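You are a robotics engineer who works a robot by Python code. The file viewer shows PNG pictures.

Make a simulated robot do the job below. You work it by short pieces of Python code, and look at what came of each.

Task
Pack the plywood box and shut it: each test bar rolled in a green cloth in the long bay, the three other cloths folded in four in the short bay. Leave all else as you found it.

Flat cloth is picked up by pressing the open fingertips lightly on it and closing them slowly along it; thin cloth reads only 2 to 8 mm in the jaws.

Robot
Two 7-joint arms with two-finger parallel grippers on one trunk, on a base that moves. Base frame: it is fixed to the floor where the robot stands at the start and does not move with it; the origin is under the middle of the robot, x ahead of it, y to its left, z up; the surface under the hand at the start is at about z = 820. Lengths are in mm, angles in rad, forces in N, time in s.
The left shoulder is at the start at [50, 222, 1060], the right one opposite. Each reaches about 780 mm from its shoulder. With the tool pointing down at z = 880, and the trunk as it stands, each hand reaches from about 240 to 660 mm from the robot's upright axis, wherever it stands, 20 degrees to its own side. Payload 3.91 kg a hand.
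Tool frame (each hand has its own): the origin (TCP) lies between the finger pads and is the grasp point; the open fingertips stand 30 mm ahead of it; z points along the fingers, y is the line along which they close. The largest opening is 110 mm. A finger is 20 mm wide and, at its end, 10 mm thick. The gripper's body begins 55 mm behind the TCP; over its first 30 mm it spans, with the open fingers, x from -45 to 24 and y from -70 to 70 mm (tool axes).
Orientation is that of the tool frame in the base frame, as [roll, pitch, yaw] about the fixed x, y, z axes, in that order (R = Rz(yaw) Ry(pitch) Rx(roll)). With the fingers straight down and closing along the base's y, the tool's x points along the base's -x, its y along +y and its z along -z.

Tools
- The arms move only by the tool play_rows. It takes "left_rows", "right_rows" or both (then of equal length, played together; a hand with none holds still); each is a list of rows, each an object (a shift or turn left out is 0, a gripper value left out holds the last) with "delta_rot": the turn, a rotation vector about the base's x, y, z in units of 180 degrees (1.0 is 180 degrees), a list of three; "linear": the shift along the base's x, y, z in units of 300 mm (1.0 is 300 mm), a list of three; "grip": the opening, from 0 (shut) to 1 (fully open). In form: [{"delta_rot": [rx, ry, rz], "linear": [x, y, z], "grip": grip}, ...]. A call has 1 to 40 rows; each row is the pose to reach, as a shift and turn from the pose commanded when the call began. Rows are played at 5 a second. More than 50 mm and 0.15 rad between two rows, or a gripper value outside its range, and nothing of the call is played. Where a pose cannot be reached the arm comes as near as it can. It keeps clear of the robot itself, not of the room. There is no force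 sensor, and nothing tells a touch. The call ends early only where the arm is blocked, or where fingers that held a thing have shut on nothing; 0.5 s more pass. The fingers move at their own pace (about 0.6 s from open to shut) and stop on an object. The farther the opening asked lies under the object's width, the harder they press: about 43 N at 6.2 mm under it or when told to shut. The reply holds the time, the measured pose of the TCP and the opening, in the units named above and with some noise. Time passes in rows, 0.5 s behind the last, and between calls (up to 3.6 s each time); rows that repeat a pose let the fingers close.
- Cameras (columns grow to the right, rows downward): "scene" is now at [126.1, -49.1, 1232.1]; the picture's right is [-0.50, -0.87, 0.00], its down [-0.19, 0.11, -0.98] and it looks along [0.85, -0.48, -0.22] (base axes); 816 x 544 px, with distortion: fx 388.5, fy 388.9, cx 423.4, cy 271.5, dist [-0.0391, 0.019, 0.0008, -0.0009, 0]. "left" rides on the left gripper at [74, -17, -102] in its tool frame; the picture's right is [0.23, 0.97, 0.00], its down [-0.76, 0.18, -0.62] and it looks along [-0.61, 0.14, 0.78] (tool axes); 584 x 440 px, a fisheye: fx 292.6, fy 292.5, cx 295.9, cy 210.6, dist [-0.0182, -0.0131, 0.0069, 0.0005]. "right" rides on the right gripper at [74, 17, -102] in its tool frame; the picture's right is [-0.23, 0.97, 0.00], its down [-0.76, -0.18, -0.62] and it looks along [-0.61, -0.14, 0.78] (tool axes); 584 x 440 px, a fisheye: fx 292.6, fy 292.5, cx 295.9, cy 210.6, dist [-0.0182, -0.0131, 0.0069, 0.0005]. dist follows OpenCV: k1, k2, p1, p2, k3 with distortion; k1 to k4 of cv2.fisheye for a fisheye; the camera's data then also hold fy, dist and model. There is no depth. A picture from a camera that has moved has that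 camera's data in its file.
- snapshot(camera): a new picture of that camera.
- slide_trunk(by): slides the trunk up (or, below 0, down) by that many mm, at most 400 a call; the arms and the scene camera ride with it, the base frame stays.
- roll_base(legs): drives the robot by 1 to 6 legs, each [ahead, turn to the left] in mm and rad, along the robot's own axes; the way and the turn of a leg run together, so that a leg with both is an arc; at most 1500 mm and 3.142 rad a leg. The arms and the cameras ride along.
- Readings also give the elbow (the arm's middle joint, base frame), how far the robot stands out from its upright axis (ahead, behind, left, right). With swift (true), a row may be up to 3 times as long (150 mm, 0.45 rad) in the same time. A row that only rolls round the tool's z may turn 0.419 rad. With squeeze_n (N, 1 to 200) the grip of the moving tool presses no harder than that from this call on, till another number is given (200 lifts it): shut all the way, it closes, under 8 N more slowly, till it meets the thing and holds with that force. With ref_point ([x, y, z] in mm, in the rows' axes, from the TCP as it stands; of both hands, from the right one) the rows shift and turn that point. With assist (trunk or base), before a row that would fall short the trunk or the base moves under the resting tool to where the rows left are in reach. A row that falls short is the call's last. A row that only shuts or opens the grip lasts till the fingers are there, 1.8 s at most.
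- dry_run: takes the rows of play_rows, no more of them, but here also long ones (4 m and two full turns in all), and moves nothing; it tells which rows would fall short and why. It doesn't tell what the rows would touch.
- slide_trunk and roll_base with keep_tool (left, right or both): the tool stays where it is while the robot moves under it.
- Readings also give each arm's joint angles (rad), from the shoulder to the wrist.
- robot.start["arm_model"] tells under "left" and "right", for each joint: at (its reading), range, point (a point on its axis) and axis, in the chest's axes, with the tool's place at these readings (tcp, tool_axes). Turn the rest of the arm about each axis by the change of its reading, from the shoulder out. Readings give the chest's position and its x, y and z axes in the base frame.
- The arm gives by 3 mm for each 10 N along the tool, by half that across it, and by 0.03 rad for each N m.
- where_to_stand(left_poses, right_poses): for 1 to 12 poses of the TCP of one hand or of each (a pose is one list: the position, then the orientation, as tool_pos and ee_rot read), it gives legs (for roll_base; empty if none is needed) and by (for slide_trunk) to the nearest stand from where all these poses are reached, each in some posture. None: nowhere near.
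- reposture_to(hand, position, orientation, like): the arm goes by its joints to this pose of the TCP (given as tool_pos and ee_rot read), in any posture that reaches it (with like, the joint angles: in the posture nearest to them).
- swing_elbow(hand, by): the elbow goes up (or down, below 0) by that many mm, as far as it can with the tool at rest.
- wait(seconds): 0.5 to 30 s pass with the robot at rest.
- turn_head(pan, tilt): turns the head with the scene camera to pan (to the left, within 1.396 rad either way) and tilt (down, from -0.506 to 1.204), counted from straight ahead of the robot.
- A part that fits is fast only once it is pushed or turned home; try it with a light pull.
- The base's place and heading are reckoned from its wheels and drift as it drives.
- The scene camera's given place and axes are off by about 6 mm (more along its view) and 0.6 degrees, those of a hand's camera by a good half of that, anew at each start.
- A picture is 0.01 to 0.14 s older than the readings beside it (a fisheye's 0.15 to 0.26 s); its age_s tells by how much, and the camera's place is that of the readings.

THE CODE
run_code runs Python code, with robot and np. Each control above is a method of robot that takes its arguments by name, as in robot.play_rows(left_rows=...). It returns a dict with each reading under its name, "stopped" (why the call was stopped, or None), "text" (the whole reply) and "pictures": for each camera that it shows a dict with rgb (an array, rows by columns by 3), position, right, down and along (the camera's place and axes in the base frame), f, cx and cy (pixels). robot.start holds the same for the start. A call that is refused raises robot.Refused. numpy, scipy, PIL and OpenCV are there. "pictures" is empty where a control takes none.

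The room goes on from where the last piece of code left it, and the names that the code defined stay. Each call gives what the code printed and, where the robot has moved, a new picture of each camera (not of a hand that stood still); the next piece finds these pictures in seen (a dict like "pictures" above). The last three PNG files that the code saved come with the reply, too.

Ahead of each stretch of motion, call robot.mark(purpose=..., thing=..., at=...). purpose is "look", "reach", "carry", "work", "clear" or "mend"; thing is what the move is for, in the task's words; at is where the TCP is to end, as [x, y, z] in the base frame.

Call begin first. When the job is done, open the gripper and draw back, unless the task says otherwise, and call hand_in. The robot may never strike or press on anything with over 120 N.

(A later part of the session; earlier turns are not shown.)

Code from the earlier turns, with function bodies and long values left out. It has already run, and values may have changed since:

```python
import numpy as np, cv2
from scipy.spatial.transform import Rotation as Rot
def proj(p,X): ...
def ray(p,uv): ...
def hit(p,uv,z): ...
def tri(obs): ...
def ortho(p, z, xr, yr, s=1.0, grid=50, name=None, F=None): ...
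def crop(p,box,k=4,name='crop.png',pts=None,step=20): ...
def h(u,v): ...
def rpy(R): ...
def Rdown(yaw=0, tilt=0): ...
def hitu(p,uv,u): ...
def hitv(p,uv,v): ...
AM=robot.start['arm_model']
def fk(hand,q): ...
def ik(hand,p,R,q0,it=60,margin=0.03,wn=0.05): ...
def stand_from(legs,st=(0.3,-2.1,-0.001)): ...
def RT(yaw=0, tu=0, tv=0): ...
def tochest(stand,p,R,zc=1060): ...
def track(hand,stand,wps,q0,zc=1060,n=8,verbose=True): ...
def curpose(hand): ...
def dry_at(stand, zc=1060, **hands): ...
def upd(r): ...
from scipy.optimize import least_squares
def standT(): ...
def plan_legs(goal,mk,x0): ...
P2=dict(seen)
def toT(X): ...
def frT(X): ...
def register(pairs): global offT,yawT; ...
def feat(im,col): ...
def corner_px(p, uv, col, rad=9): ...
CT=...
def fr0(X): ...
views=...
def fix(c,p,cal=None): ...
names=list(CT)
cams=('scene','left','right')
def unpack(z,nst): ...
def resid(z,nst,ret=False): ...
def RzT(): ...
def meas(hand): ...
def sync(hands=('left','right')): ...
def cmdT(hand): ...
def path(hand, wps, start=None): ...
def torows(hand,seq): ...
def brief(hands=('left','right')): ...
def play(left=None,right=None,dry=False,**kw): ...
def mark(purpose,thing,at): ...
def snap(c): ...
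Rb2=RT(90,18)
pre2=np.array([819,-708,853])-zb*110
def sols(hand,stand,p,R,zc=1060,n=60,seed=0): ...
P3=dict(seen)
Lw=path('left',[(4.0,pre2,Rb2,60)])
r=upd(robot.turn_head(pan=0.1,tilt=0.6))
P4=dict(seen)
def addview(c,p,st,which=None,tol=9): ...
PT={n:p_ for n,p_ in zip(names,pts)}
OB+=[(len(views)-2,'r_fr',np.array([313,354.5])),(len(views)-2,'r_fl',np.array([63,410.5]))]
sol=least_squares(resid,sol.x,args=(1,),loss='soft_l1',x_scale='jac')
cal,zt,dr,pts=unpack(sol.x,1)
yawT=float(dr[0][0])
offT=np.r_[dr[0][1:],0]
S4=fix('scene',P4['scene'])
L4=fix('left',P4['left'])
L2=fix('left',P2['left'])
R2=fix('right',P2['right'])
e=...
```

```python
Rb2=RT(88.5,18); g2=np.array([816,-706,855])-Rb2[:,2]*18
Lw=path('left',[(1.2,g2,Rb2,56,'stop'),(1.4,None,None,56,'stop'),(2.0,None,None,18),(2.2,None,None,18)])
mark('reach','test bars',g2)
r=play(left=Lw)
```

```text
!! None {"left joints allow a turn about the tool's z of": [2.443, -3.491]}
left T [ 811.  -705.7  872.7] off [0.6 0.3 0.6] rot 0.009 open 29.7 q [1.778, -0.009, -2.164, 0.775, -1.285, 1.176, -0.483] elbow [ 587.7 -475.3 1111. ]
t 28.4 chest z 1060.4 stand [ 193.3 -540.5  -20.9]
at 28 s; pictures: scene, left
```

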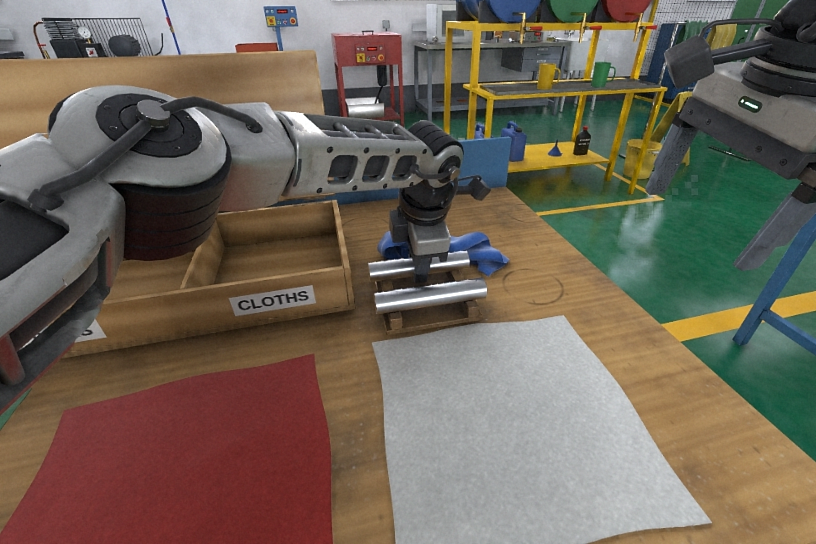

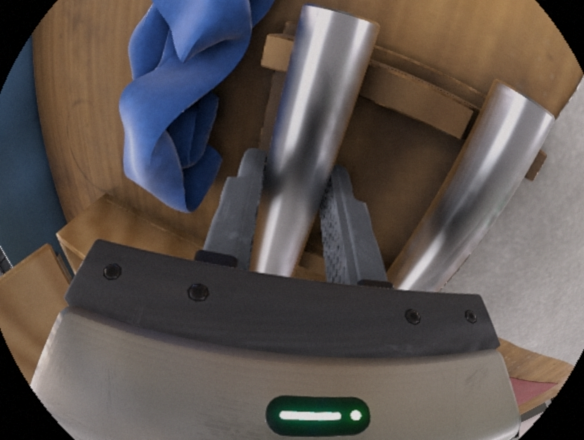

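```python
P5=dict(seen)
Rb1=RT(268.5,8); g1=np.array([737,-704,855])-Rb1[:,2]*18
Lw=path('left',[(1.0,g2+[-10,0,85],None,None),(3.0,[650,-450,1000],RT(69,0),None)])
Rw=path('right',[(1.0,None,None,110,'stop'),(3.2,g1-Rb1[:,2]*85,Rb1,56),(4.2,g1,None,56,'stop'),(4.4,None,None,56),(5.0,None,None,18),(5.2,None,None,18)])
mark('reach','test bars',g1)
r=play(left=Lw,right=Rw)
```

```text
!! None {"left joints allow a turn about the tool's z of": [2.269, -3.84], "right joints allow a turn about the tool's z of": [4.189, -1.92]}
left T [ 650.2 -450.   999.6] off [ 0.2  0.  -0.4] rot 0.006 open 29.7 q [2.368, 0.948, -2.117, 1.934, -1.121, 1.546, -0.714] elbow [ 534.  -184.9 1187. ]
right T [ 734.8 -704.6  873.2] off [ 0.3 -0.6  0.4] rot 0.005 open 29.7 q [1.74, -0.094, -1.943, 0.853, -1.26, 1.278, -1.011] elbow [ 450.5 -828.2 1103. ]
t 34.6 chest z 1060.5 stand [ 193.3 -540.5  -20.9]
at 35 s; pictures: scene, right, left
```

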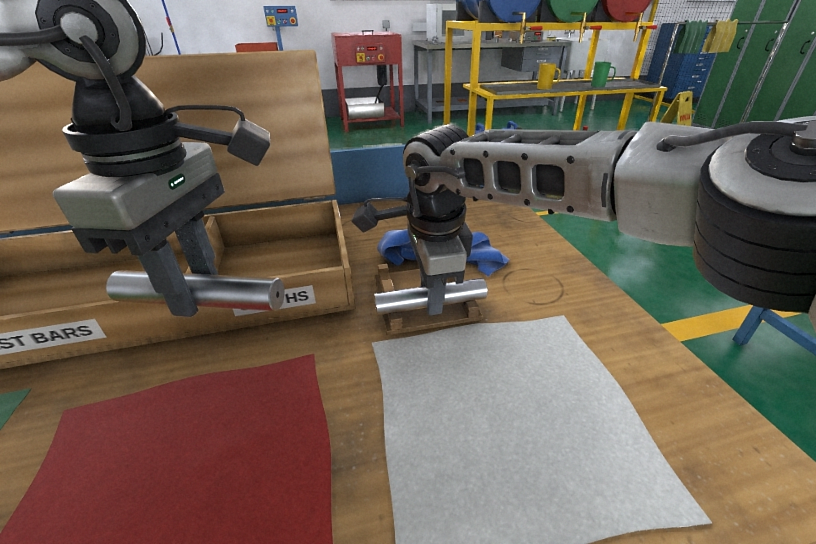

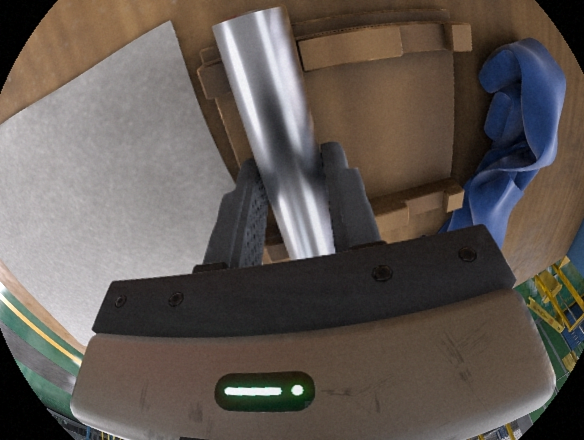

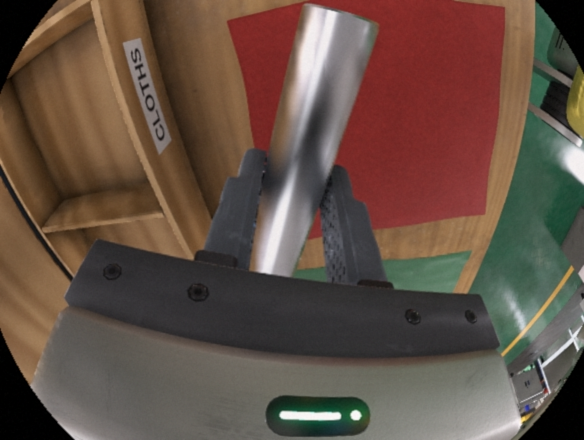

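```python
P6=dict(seen)
st=standT(); Rs=Rot.from_euler('z',st[2],degrees=True)
pc=Rs.apply([460,-200,0])+[st[0],st[1],1000]
Rw=path('right',[(0.8,g1+[-8,0,60],None,None),(2.0,pc,RT(270+st[2],0),None)])
mark('carry','test bars',pc)
r=play(right=Rw)
for u0 in (30,80,130):
    G=(u0,78,0); print('u0',u0)
    Lw=[([505,232,855],RT(90)),([505,232,920],RT(90)),([415,317,900],RT(180)),([415,317,851],RT(180)),([480,317,920],RT(180,-20)),([550,317,860],RT(180,-30)),([500,232,920],RT(180,30)),([480,232,875],RT(180,65)),([720,232,860],RT(180,65))]
    Rw=[([505,-77,855],RT(270)),([505,-77,920],RT(270)),([415,147,900],RT(180)),([415,147,851],RT(180)),([480,147,920],RT(180,-20)),([550,147,860],RT(180,-30)),([500,-77,920],RT(180,30)),([480,-77,875],RT(180,65)),([720,-77,860],RT(180,65))]
    try: print(dry_at(G,left=Lw,right=Rw)['text'])
    except Exception as e: print(e)
```

```text
Traceback (most recent call last):
  File "code26", line 6, in <module>
    r=play(right=Rw)
ValueError: ('step too long', 'right', [np.float64(62.945031202620925), np.float64(0.08796016609007853)])
at 35 s; pictures: none, as the robot has not moved
```

```python
Rw=path('right',[(0.8,g1+[-8,0,60],None,None),(2.6,pc,RT(270+st[2],0),None)])
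mark('carry','test bars',pc)
r=play(right=Rw)
for u0 in (30,80,130):
    G=(u0,78,0); print('u0',u0)
    Lw=[([505,232,855],RT(90)),([505,232,920],RT(90)),([415,317,900],RT(180)),([415,317,851],RT(180)),([480,317,920],RT(180,-20)),([550,317,860],RT(180,-30)),([500,232,920],RT(180,30)),([480,232,875],RT(180,65)),([720,232,860],RT(180,65))]
    Rw=[([505,-77,855],RT(270)),([505,-77,920],RT(270)),([415,147,900],RT(180)),([415,147,851],RT(180)),([480,147,920],RT(180,-20)),([550,147,860],RT(180,-30)),([500,-77,920],RT(180,30)),([480,-77,875],RT(180,65)),([720,-77,860],RT(180,65))]
    try: print(dry_at(G,left=Lw,right=Rw)['text'])
    except Exception as e: print(e)
```

```text
!! None {"right joints allow a turn about the tool's z of": [3.84, -2.269]}
right T [ 551.7 -892.1  999.9] off [-0.2 -0.9 -0.1] rot 0.009 open 29.7 q [2.164, 0.707, -1.967, 1.642, -1.138, 1.552, -0.74] elbow [  285.5 -1006.9  1186. ]
t 38.4 chest z 1059.8 stand [ 193.3 -540.5  -20.9]
u0 30
left hand would fall short: row 8, 9 (row 8: joint 3, 5 at its end (1 is at the shoulder); short by 4.0 mm and 0.035 rad; another posture of the arm reaches the last pose; with assist the robot looks for a place from which the rows are in reach)
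right hand would fall short: row 6, 7, 8, 9 (row 6: joint 2 at its end (1 is at the shoulder); short by 51.0 mm and 0.122 rad; another posture of the arm reaches the last pose; with assist the robot looks for a place from which the rows are in reach)
u0 80
left hand would fall short: row 8, 9 (row 8: joint 4 at its end (1 is at the shoulder); short by 15.0 mm and 0.209 rad; another posture of the arm reaches the last pose; with assist the robot looks for a place from which the rows are in reach)
right hand would fall short: row 6, 8, 9 (row 6: joint 2 at its end (1 is at the shoulder); short by 6.0 mm and 0.017 rad; another posture of the arm reaches the last pose; with assist the robot looks for a place from which the rows are in reach)
u0 130
left hand would fall short: row 8, 9 (row 8: joint 4 at its end (1 is at the shoulder); short by 44.0 mm and 0.593 rad; another posture of the arm reaches the last pose; with assist the robot looks for a place from which the rows are in reach)
right hand would fall short: row 8, 9 (row 8: joint 4 at its end (1 is at the shoulder); short by 43.0 mm and 0.593 rad; another posture of the arm reaches the last pose; with assist the robot looks for a place from which the rows are in reach)
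at 38 s; pictures: scene, right
```

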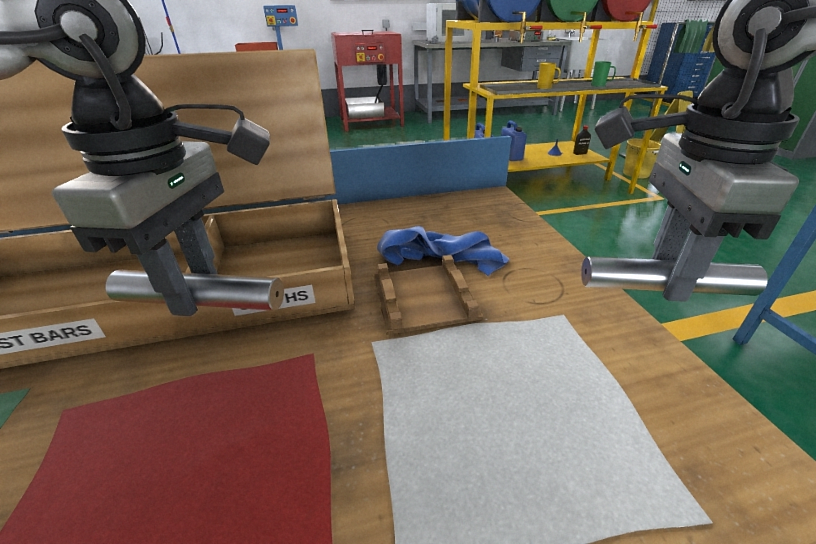

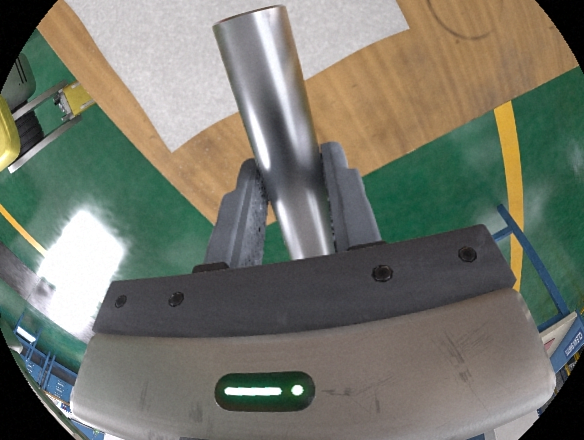

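```python
def best(hand,stand,p,R,zc=1060):
    # best joint margin in the elbow-out family
    pc,Rc=tochest(stand,p,R,zc); rg=np.array(AM[hand]['range']); b=(-9,None,None)
    for q1,q3 in ((1.0,-1.0),(1.5,-1.5),(2.0,-2.0),(2.3,-2.3),(0.6,-0.6)):
      for q7 in (-1,1):
        q,ep,er,pts=ik(hand,pc,Rc,[q1,0.6,q3,1.5,-1.3,1.4,q7],it=50)
        if ep<1 and er<0.01 and q[5]>0 and q[2]<0:
            m=np.minimum(q-rg[:,0],rg[:,1]-q).min()
            if m>b[0]: b=(m,q,pts[3]+[0,0,zc])
    return b
for zc in (1060,1160,1230):
  for u0 in (80,130,180):
    G=(u0,78,0); o=[]
    for nm,hd,p,R in [('tuck-60','left',[535,232,858],RT(90,-60)),('tuck-45','left',[535,232,858],RT(90,-45)),('pinch','right',[415,147,851],RT(180)),('flapend','right',[545,147,865],RT(180,-30)),('pinchL','left',[415,317,851],RT(180)),('end','left',[770,232,885],RT(90,15))]:
        m,q,e=best(hd,G,p,R,zc); o.append(f'{nm} {m:.2f}')
    print(zc,u0,o)
```

```text
1060 80 ['tuck-60 -9.00', 'tuck-45 0.15', 'pinch 0.45', 'flapend -9.00', 'pinchL 0.25', 'end -9.00']
1060 130 ['tuck-60 0.06', 'tuck-45 0.27', 'pinch 0.43', 'flapend 0.27', 'pinchL 0.06', 'end 0.68']
1060 180 ['tuck-60 0.17', 'tuck-45 0.32', 'pinch 0.38', 'flapend 0.37', 'pinchL -9.00', 'end 0.65']
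1160 80 ['tuck-60 -9.00', 'tuck-45 0.18', 'pinch 0.44', 'flapend -9.00', 'pinchL 0.34', 'end -9.00']
1160 130 ['tuck-60 0.08', 'tuck-45 0.32', 'pinch 0.43', 'flapend 0.22', 'pinchL 0.17', 'end 0.68']
1160 180 ['tuck-60 0.25', 'tuck-45 0.44', 'pinch 0.39', 'flapend 0.34', 'pinchL -9.00', 'end 0.83']
1230 80 ['tuck-60 -9.00', 'tuck-45 -9.00', 'pinch 0.45', 'flapend -9.00', 'pinchL 0.48', 'end -9.00']
1230 130 ['tuck-60 -9.00', 'tuck-45 0.36', 'pinch 0.46', 'flapend 0.09', 'pinchL 0.32', 'end 0.59']
1230 180 ['tuck-60 0.25', 'tuck-45 0.44', 'pinch 0.42', 'flapend 0.29', 'pinchL 0.17', 'end 0.80']
at 38 s; pictures: none, as the robot has not moved
```

```python
legs=plan_legs((160,78,0),lambda z:[[-200,z[0]],[z[1],0],[0,z[2]]],[-1.3,-450,1.66])
mark('carry','test bars',[505,232,870])
r=upd(robot.roll_base(legs=legs)); print(r['stopped'],{k:v for k,v in r.items() if k not in robot.start}); sync(); brief()
r=upd(robot.turn_head(pan=0.0,tilt=0.9)); print(r['stopped'],r.get('cut short'),r['head pan, tilt'])
```

```text
leg [-200.0, -1.34] -> 99 -381 -98
leg [-463.288, 0.0] -> 160 78 -98
leg [0.0, 1.704] -> 160 78 0
None {}
left T [587.4 314.6 999.9] off [0. 0. 0.] rot 0.000 open 29.7 q [2.367, 0.944, -2.112, 1.927, -1.117, 1.555, -0.716] elbow [ 382.7  519.1 1187. ]
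right T [ 655.  -133.   999.5] off [0. 0. 0.] rot 0.000 open 29.7 q [2.161, 0.707, -1.965, 1.641, -1.136, 1.557, -0.74] elbow [ 448.8 -336.  1186. ]
t 48.6 chest z 1059.8 stand [189.7  61.6   0.1]
None None [-0.002, 0.901]
at 50 s; pictures: scene, right, left
```

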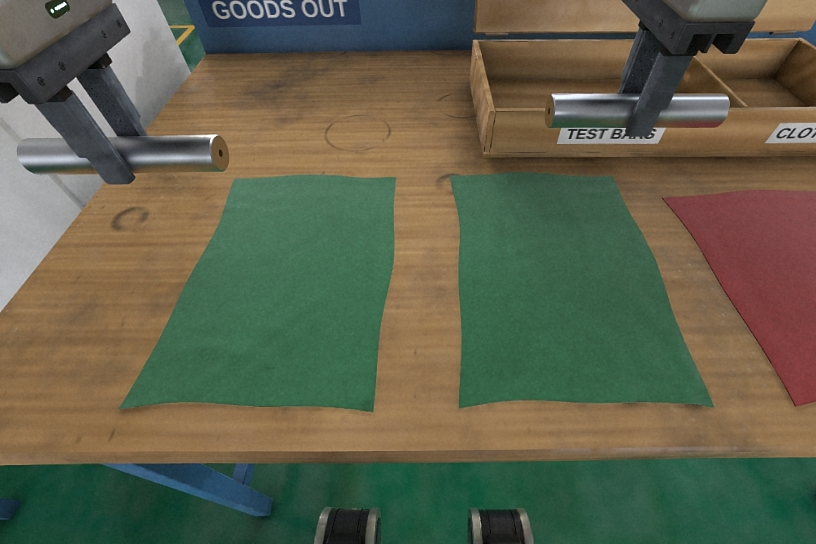

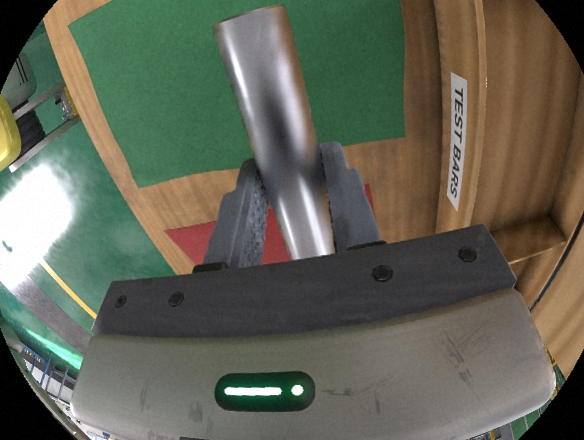

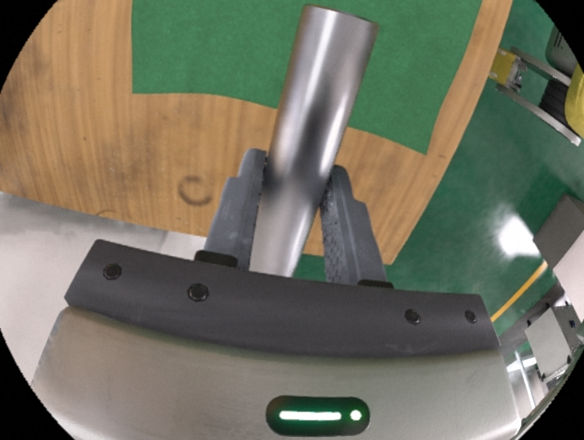

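```python
P7=dict(seen); S7=fix('scene',P7['scene'])
PT={n:p_ for n,p_ in zip(names,pts)}
man={'g1_nl':(120.5,408),'g1_nr':(373.5,411),'g1_fl':(233,179.5),'g1_fr':(396,177.5),'g2_nl':(459,407.5),'g2_nr':(714,406),'g2_fl':(451,175),'g2_fr':(612,177),'r_fl':(663,198),'r_nl':(795,405.5)}
cur={}
for n,uv in man.items():
    q=corner_px(S7,np.array(uv,float),CT[n][0]); q=np.array(uv,float) if q is None or np.linalg.norm(q-uv)>2.5 else q
    man[n]=q; cur[n]=toT(hit(S7,q,zt)); print(n,q,cur[n],PT[n])
register([(cur[n],PT[n]) for n in cur if n not in('g1_nl','g2_fl')])
for n in ('g1_nl','g2_fl'): PT[n]=toT(hit(S7,man[n],zt))[:2]
views.append(('scene',P7['scene'],2)); OB+=[(len(views)-1,n,q) for n,q in man.items()]
addview('left',P7['left'],2,['g1_nl','g1_fl'],12); addview('right',P7['right'],2,['g2_nl','g2_nr','g2_fr','r_nl'],12)
OB=[o for o in OB if not((o[0]==9 and o[1]=='g1_fr') or (o[0]==8 and o[1]=='r_fl' and o[2][1]>412))]
z0=np.r_[sol.x[:22],yawT,offT[:2],np.array([PT[n] for n in names]).ravel()]
sol=least_squares(resid,z0,args=(2,),loss='soft_l1',x_scale='jac')
cal,zt,dr,pts=unpack(sol.x,2); CAL=cal; PT={n:p_ for n,p_ in zip(names,pts)}
for c in cams: print(c,np.round(np.degrees(cal[c][:3]),2).tolist(),cal[c][3:])
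print(zt,dr.tolist()); e=resid(sol.x,2,True); print('rms',np.sqrt((e**2).mean())); print([(i,OB[i][:2],np.round(e[i],1).tolist()) for i in range(len(OB)) if np.abs(e[i]).max()>1.2])
yawT=float(dr[1][0]); offT=np.r_[dr[1][1:],0]; print(PT); brief()
S7=fix('scene',P7['scene']); ortho(S7,zt,(330,830),(-300,420),2,name='o_scene.png',F=frT)
```

```text
g1_nl [120.5 408. ] [428.  342.  819.6] [791.5 494. ]
g1_nr [372.9 411.7] [427.4 109.6 819.6] [401.2 119.6]
g1_fl [234.  177.9] [757.8 339.3 819.6] [734.1 344.6]
g1_fr [395.6 176.9] [758.7 106.4 819.6] [730.6 111. ]
g2_nl [458.4 408.2] [431.   32.5 819.6] [403.6  42.1]
g2_nr [713.6 407.2] [ 431.7 -200.9  819.6] [ 400.6 -190.2]
g2_fl [451. 175.] [763.   27.3 819.6] [559.9 178.5]
g2_fr [611.5 175.4] [ 764.1 -204.   819.6] [ 731.5 -199.7]
r_fl [663. 198.] [ 716.2 -260.9  819.6] [ 682.5 -254.3]
r_nl [794.8 406.4] [ 432.7 -275.8  819.6] [ 400.3 -264.9]
yawT -0.211 off [ -7.3 -15.4   0. ] res [[-0.7, 0.3], [0.4, -0.2], [1.1, 0.5], [-0.8, 0.6], [-0.8, -0.4], [0.6, 0.7], [0.8, -0.8], [-0.6, -0.7]] stand [162.   75.7  -0.9]
left [('g1_nl', [1.6, 1.1]), ('g1_fl', [-0.0, -0.3])]
right [('g2_nl', [-0.6, -2.5]), ('g2_nr', [-0.6, -1.6]), ('g2_fr', [0.1, -2.4]), ('r_nl', [0.3, -0.7])]
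scene [-0.31, -0.57, -0.08] [ 3.8  1.1 -3.3]
left [0.17, -0.04, 0.08] [ 1.7 -2.8  3.7]
right [-0.22, 0.28, -0.02] [-0.2  0.1 -2.5]
819.0842023901115 [[-0.2283674262255848, -31.79634701885569, 8.190395991252405], [-0.2111719269019758, -7.6331776096750374, -15.1355362341671]]
rms 0.45164802155224903
[(27, (3, 'g2_nr'), [-0.1, -1.4]), (49, (7, 'w_nr'), [0.1, -1.9]), (69, (11, 'g1_nl'), [-1.3, -0.7])]
{'g1_nl': array([404.4, 352.7]), 'g1_nr': array([401. , 120.2]), 'g1_fl': array([733.9, 345.1]), 'g1_fr': array([732. , 112.3]), 'g2_nl': array([403.6,  43.3]), 'g2_nr': array([ 400.8, -189.7]), 'g2_fl': array([734.8,  33.3]), 'g2_fr': array([ 732.4, -198. ]), 'r_nl': array([ 400.8, -264.8]), 'r_nr': array([ 418.5, -545.9]), 'r_fl': array([ 683.6, -253.1]), 'r_fr': array([ 700.7, -533.2]), 'w_nl': array([ 418.3, -587.7]), 'w_nr': array([ 400.8, -869.2]), 'w_fl': array([ 702.2, -609.8]), 'w_fr': array([ 684.4, -891.8])}
left T [564.  322.5 999.8] off [-0.1  0.3 -0.1] rot 0.000 open 29.7 q [2.367, 0.946, -2.112, 1.927, -1.117, 1.555, -0.716] elbow [ 362.6  529.9 1187. ]
right T [ 624.7 -126.   999.5] off [0.1 0.3 0. ] rot 0.000 open 29.7 q [2.161, 0.707, -1.965, 1.641, -1.136, 1.557, -0.74] elbow [ 416.2 -325.9 1186. ]
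t 49.9 chest z 1059.8 stand [162.4  75.6  -0.8]
at 50 s; pictures: o_scene.png
```

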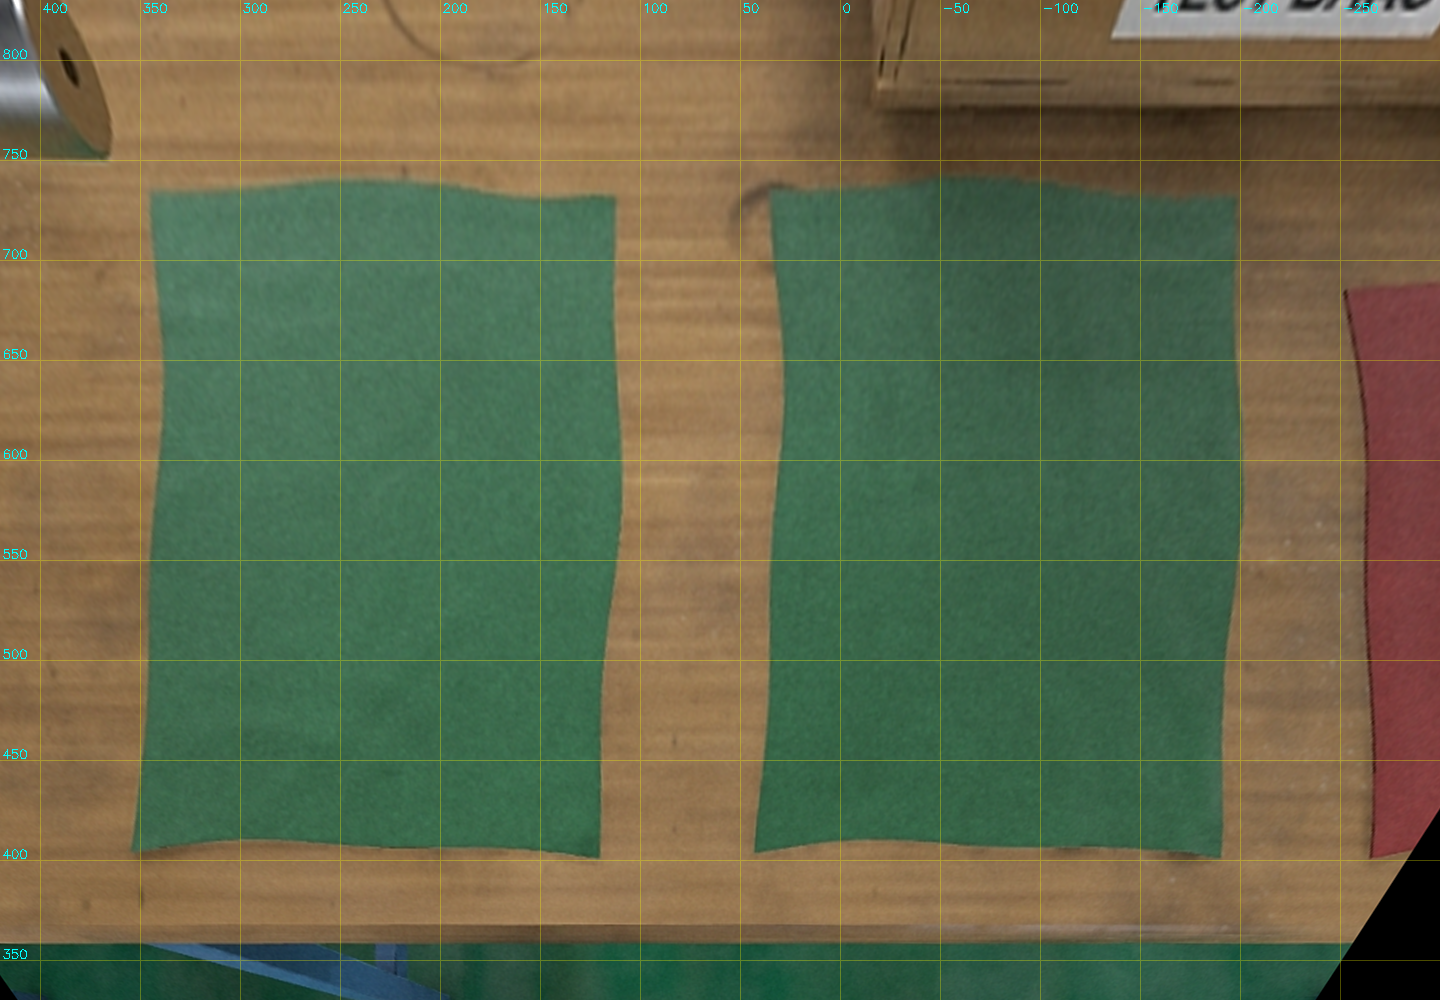

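```python
crop(S7,(10,110,250,200),5,'c1.png',step=10); crop(S7,(530,70,750,150),5,'c2.png',step=10)
st=tuple(standT())
for tv in (0,5,10):
  for off in (100,):
    for vc in (231,-78):
        Lw=[([517,231,920],RT(90)),([425,vc+off,900],RT(90,0,-tv)),([425,vc+off,851],RT(90,0,-tv)),([480,vc+off,900],RT(90,-20,-tv)),([555,vc+off,860],RT(90,-40,-tv))]
        Rw=[([517,-78,920],RT(270)),([425,vc-off,900],RT(270,0,tv)),([425,vc-off,851],RT(270,0,tv)),([480,vc-off,900],RT(270,-20,tv)),([555,vc-off,860],RT(270,-40,tv))]
        print(tv,off,vc,dry_at(st,1210,left=Lw,right=Rw)['text'])
for off in (70,75,80,88):
    vc=231
    Lw=[([517,231,920],RT(90)),([425,vc+off,900],RT(180)),([425,vc+off,851],RT(180)),([480,vc+off,900],RT(180,-20)),([555,vc+off,860],RT(180,-30))]
    Rw=[([517,-78,920],RT(270)),([425,vc-off,900],RT(180)),([425,vc-off,851],RT(180)),([480,vc-off,900],RT(180,-20)),([555,vc-off,860],RT(180,-30))]
    print('v-closing',off,dry_at(st,1210,left=Lw,right=Rw)['text'])
```

```text
0 100 231 every row is in reach
0 100 -78 every row is in reach
5 100 231 every row is in reach
5 100 -78 every row is in reach
10 100 231 every row is in reach
10 100 -78 every row is in reach
v-closing 70 every row is in reach
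v-closing 75 every row is in reach
v-closing 80 every row is in reach
v-closing 88 every row is in reach
at 50 s; pictures: scene, c1.png, c2.png
```

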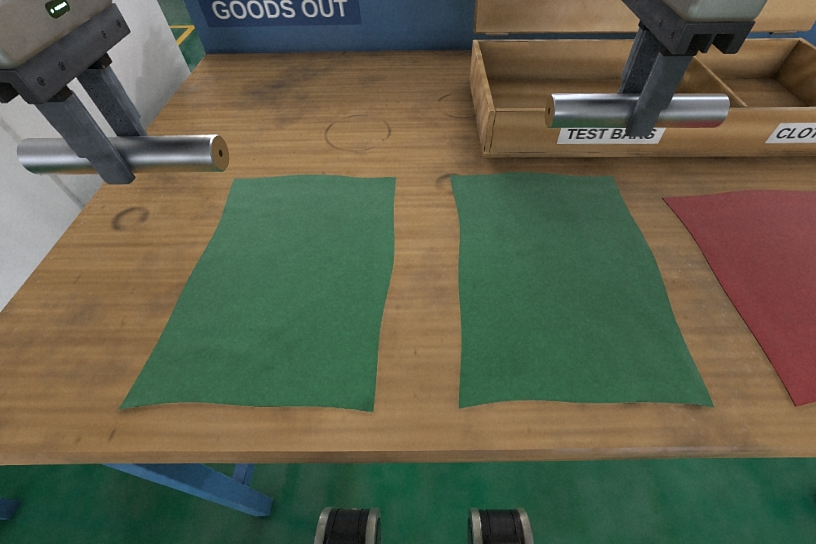

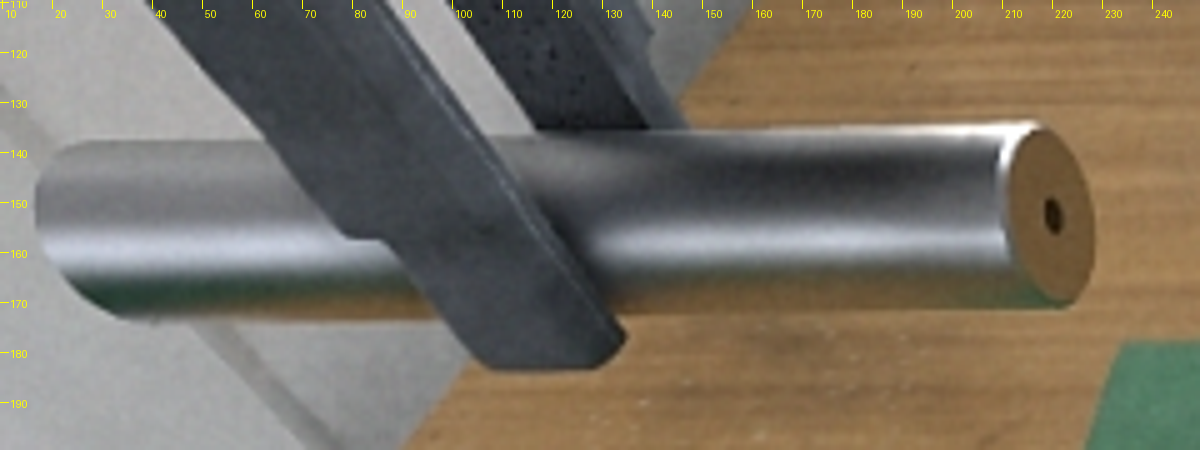

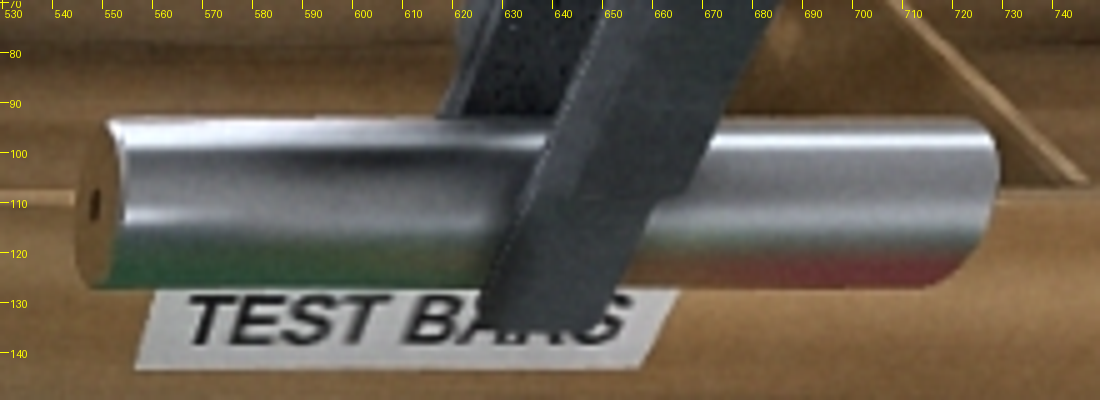

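```python
def intool(p,uv,tp,Rt,y):
    o=Rt.T@(p['position']-tp); d=Rt.T@ray(p,np.array(uv,float)); return o+d*(y-o[1])/d[1]
tp,Rt=curpose('left'); print('left bar end',intool(S7,(220.2,152.7),tp,Rt,0),'tip',intool(S7,(106,183),tp,Rt,24),intool(S7,(128,183),tp,Rt,24))
tp,Rt=curpose('right'); print('right bar end',intool(S7,(548.5,110.5),tp,Rt,0),'tip',intool(S7,(626,136),tp,Rt,-24),intool(S7,(648,136),tp,Rt,-24))
S6=fix('scene',P6['scene']); pl=P6['left']
M=np.array([pl['right'],pl['down'],pl['along']]).T; Mt=np.array([[0.2276,0.9738,0],[-0.762,0.178,-0.6224],[-0.606,0.141,0.7827]]).T
Rt6=M@np.linalg.inv(Mt); tp6=pl['position']-Rt6@np.array([74.5,-17.4,-102])
pts_=[]
for x in (0,50,100,120):
    for z in (-160,-130,-100,-55,0,30): pts_.append(proj(S6,tp6+Rt6@np.array([x,-17,z])))
crop(S6,(30,0,300,330),3,'c1.png',pts=pts_)
for uv in [(240,118),(271,133),(259,165),(229,150),(62,130),(184,125)]: print(uv,intool(S6,uv,tp6,Rt6,-17),intool(S6,uv,tp6,Rt6,0))
```

```text
left bar end [79.7  0.  20.1] tip [-13.2  24.   31.7] [ 5.3 24.  31.9]
right bar end [81.3  0.  20.1] tip [ 11.4 -24.   31.8] [ -9.2 -24.   31.8]
(240, 118) [  78.5  -17.  -129.8] [  88.6    0.  -134. ]
(271, 133) [  99.9  -17.  -119.4] [ 108.6    0.  -124.2]
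(259, 165) [ 84.3 -17.  -94.7] [  94.    0. -101.]
(229, 150) [  62.8  -17.  -106. ] [  73.8    0.  -111.6]
(62, 130) [ -73.   -17.  -118.6] [ -53.7    0.  -123.4]
(184, 125) [  32.3  -17.  -124.2] [  45.1    0.  -128.7]
at 50 s; pictures: c1.png
```

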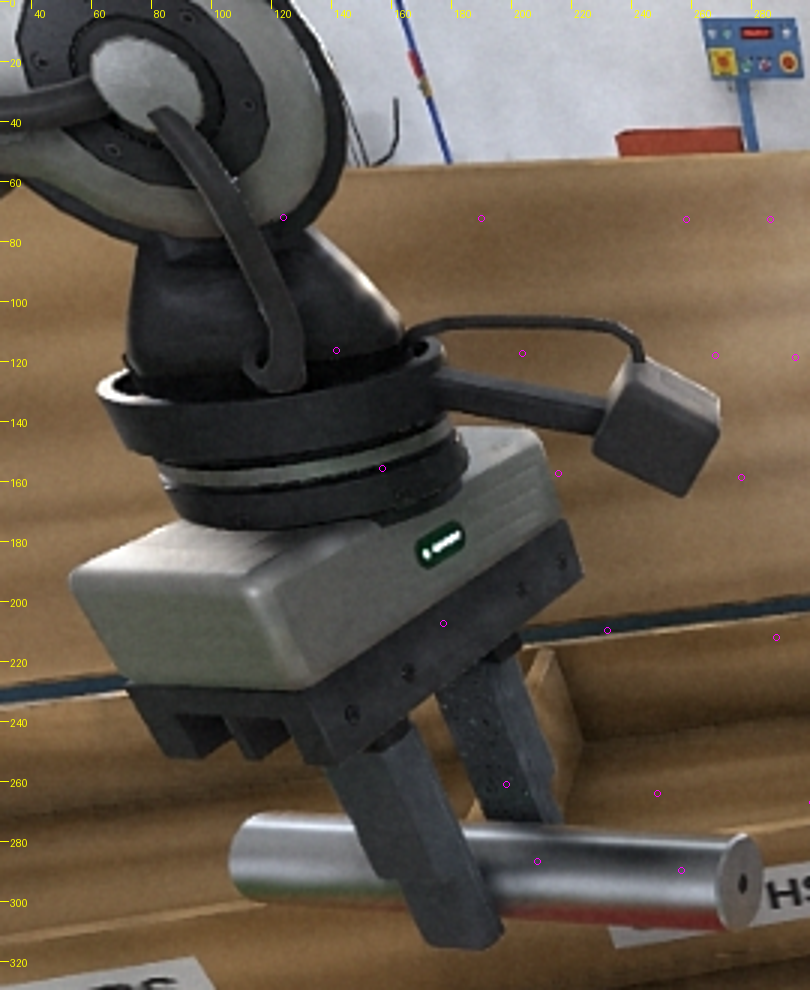

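```python
mark('carry','test bars',[517,232,854])
r=upd(robot.slide_trunk(by=140,keep_tool='both')); print(r['stopped']); sync(); brief()
Lw=path('left',[(1.4,[517,232,875],RT(88.7),None),(2.2,[517,232,853.5],None,None)])
Rw=path('right',[(1.4,[517,-78,875],RT(268.5),None),(2.2,[517,-78,853.5],None,None)])
r=play(left=Lw,right=Rw)
```

```text
None
left T [563.6 322.7 998.6] off [0. 0. 0.] rot 0.000 open 29.7 q [2.103, 0.958, -2.26, 2.03, -1.398, 1.234, -0.63] elbow [ 388.7  532.4 1282. ]
right T [ 624.6 -126.   998. ] off [0. 0. 0.] rot 0.000 open 29.7 q [1.925, 0.719, -2.087, 1.738, -1.349, 1.264, -0.665] elbow [ 437.6 -330.5 1272. ]
t 52.5 chest z 1199.4 stand [162.4  75.6  -0.8]
!! None {"left joints allow a turn about the tool's z of": [2.793, -3.316], "right joints allow a turn about the tool's z of": [3.142, -2.967]}
left T [516.8 231.8 855.1] off [-0.2 -0.2  1.6] rot 0.003 open 29.7 q [1.611, 0.679, -2.19, 2.046, -1.843, 1.035, -0.148] elbow [ 465.2  471.1 1198. ]
right T [516.3 -78.2 855.4] off [-0.7 -0.2  1.9] rot 0.007 open 29.7 q [1.623, 0.651, -2.201, 2.028, -1.824, 1.025, -0.127] elbow [ 460.  -315.5 1201. ]
t 55.1 chest z 1199.3 stand [162.4  75.6  -0.8]
at 55 s; pictures: scene, right, left
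```

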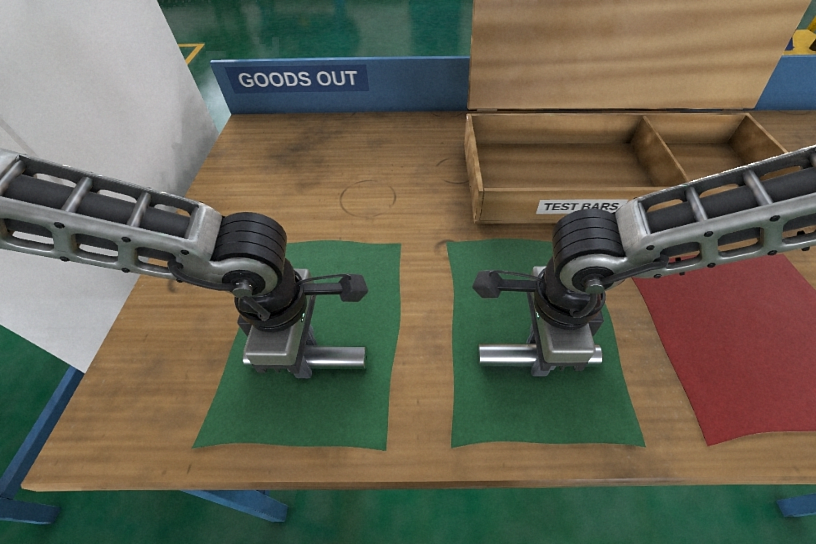

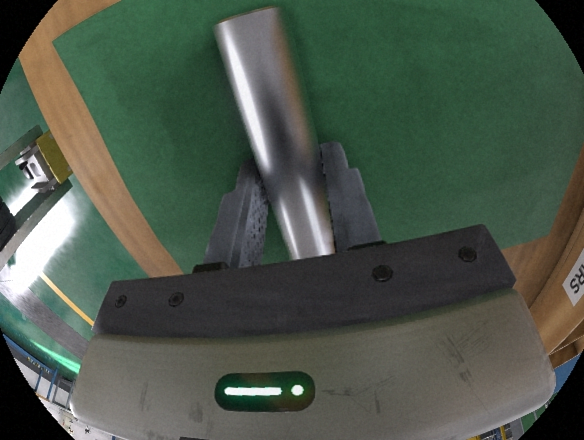

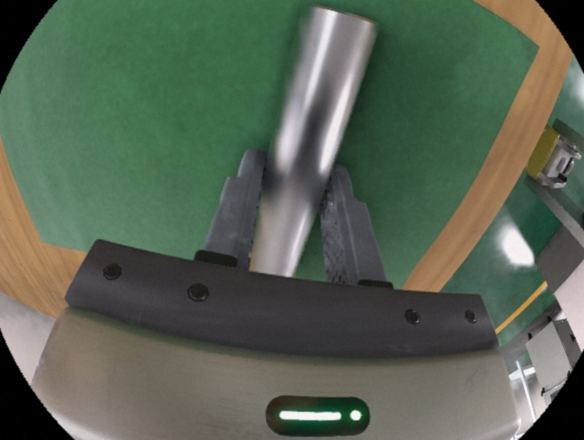

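```python
P8=dict(seen)
def tip(p,R): return np.array(p,float)-30*R[:,2]
RL=RT(90,0,-7); RR=RT(270,0,7)
ZC=822.0
Lw=path('left',[(0.2,None,None,44,'stop'),(0.4,None,None,50,'stop'),(1.2,[517,232,900],None,50)])
Rw=path('right',[(0.2,None,None,44,'stop'),(0.4,None,None,50,'stop'),(1.2,[517,-78,900],None,50)])
mark('clear','test bars',[517,232,900])
r=play(left=Lw,right=Rw)
Lw=path('left',[(1.4,tip([437,333,845],RL),RL,36),(2.2,tip([437,333,ZC+1.2-1.5],RL),None,36)])
Rw=path('right',[(1.6,tip([433,139,845],RR),RR,36),(2.2,tip([433,139,ZC+1.2-1.5],RR),None,36)])
mark('reach','green cloth',tip([437,333,ZC],RL))
r=play(left=Lw,right=Rw)
```

```text
!! None {"left joints allow a turn about the tool's z of": [2.793, -3.142], "right joints allow a turn about the tool's z of": [3.142, -2.793]}
left T [516.4 231.5 901.5] off [-0.6 -0.5  1.5] rot 0.005 open 49.6 q [1.71, 0.724, -2.136, 2.121, -1.742, 1.117, -0.175] elbow [ 455.9  481.4 1221. ]
right T [516.7 -78.1 901.1] off [-0.3 -0.1  1.1] rot 0.004 open 49.8 q [1.719, 0.698, -2.145, 2.1, -1.724, 1.103, -0.15] elbow [ 450.9 -325.6 1224. ]
t 57.5 chest z 1199.3 stand [162.4  75.6  -0.8]
!! None {"left joints allow a turn about the tool's z of": [2.618, -3.491], "right joints allow a turn about the tool's z of": [3.491, -3.491]}
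left T [436.5 336.3 852.9] off [-0.5 -0.3  1.4] rot 0.004 open 34.7 q [1.442, 1.316, -2.126, 2.307, -2.035, 1.0, -0.459] elbow [ 313.4  582.8 1178. ]
right T [432.8 135.3 852.6] off [-0.2 -0.1  1.1] rot 0.002 open 35.8 q [1.461, 0.031, -2.039, 1.906, -1.899, 1.059, 0.398] elbow [ 511.3 -139.8 1158. ]
t 60.3 chest z 1200.2 stand [162.4  75.6  -0.8]
at 60 s; pictures: scene, right, left
```

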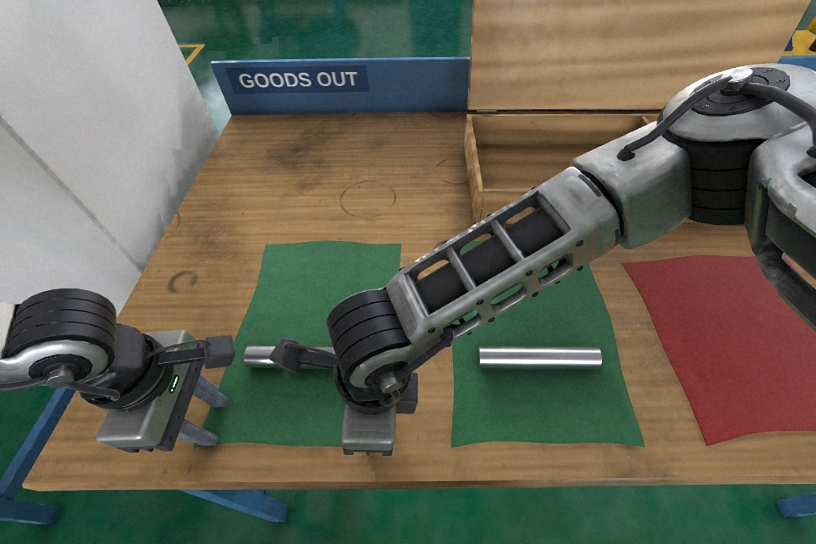

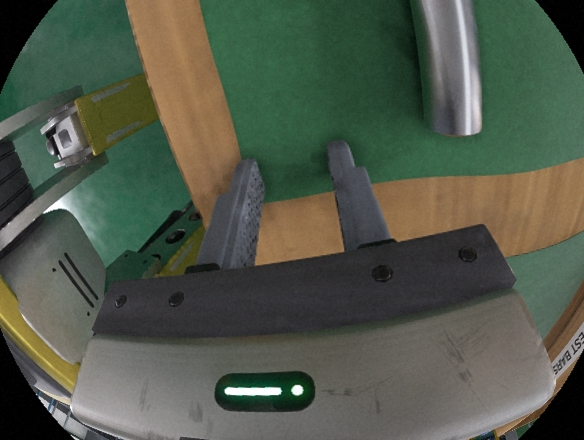

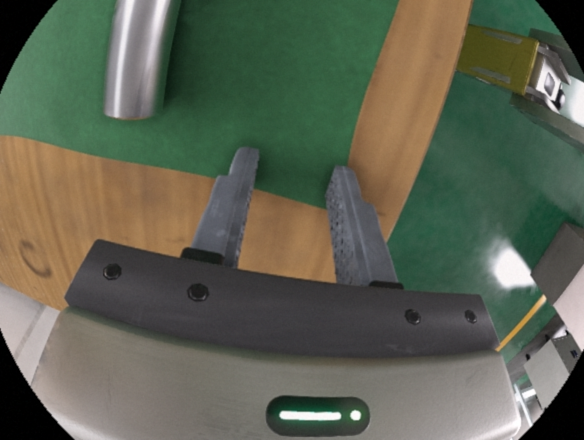

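```python
P9=dict(seen)
def pinch_seq(hand,d,g0,dz=-1.2,step=6,hold=1):
    # close along the cloth while the hand shifts by d/2 of the closed width: the finger on side d stays put
    p,R=cmdT(hand); p=p+[0,0,dz]; seq=[(p,R,g0)]; d=np.array(d,float)
    g=g0
    while g-step>=11.9:
        g-=step; seq.append((p+d*(g0-g)/2,R,g))
    seq.append((p+d*(g0-5)/2,R,0)); seq+=[seq[-1]]*hold
    return seq
mark('reach','green cloth',cmdT('left')[0]+[15,0,0])
r=play(left=pinch_seq('left',[1,0,0],36),right=pinch_seq('right',[1,0,0],36))
```

```text
!! None {"left joints allow a turn about the tool's z of": [2.618, -3.491], "right joints allow a turn about the tool's z of": [3.491, -3.316]}
left T [452.  336.1 852.5] off [-0.5 -0.5  2.2] rot 0.004 open 1.7 q [1.447, 1.281, -2.105, 2.258, -1.988, 0.998, -0.487] elbow [ 323.5  578.8 1178. ]
right T [448.  135.8 852.6] off [-0.5  0.4  2.3] rot 0.001 open 2.2 q [1.464, 0.044, -2.03, 1.864, -1.868, 1.049, 0.332] elbow [ 510.9 -142.9 1160. ]
t 62.1 chest z 1200.2 stand [162.4  75.6  -0.8]
at 62 s; pictures: scene, right, left
```

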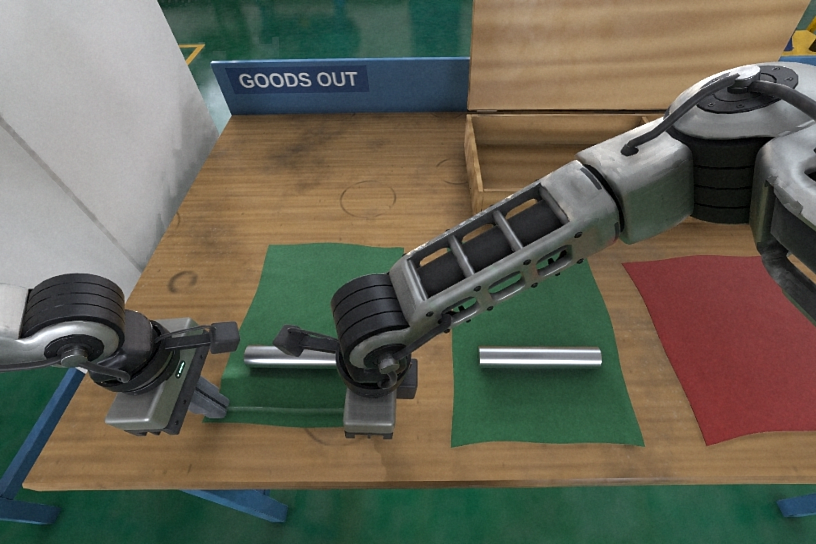

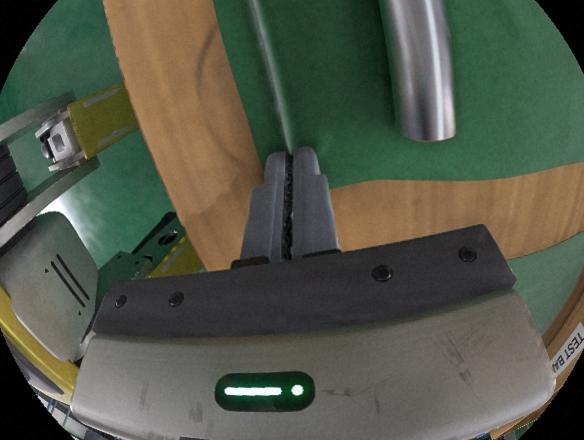

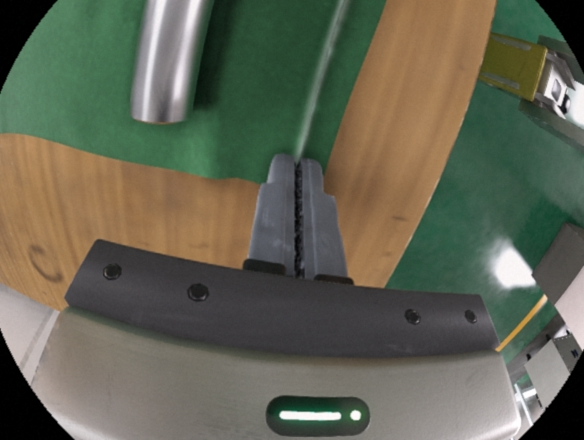

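```python
P10=dict(seen); S=fix('scene',P10['scene']);L=fix('left',P10['left']);Rr=fix('right',P10['right'])
crop(S,(180,310,420,450),5,'c1.png'); crop(L,(120,0,400,230),5,'c2.png')
print('bar1',toT(hit(L,np.array([160,108.]),837)),toT(hit(Rr,np.array([426,127.]),837)))
ortho(S,822,(380,780),(-230,380),2,name='o_scene.png',F=frT)
```

```text
bar1 [517.5 306.6 837. ] [515.4 154.3 837. ]
at 62 s; pictures: c1.png, c2.png, o_scene.png
```

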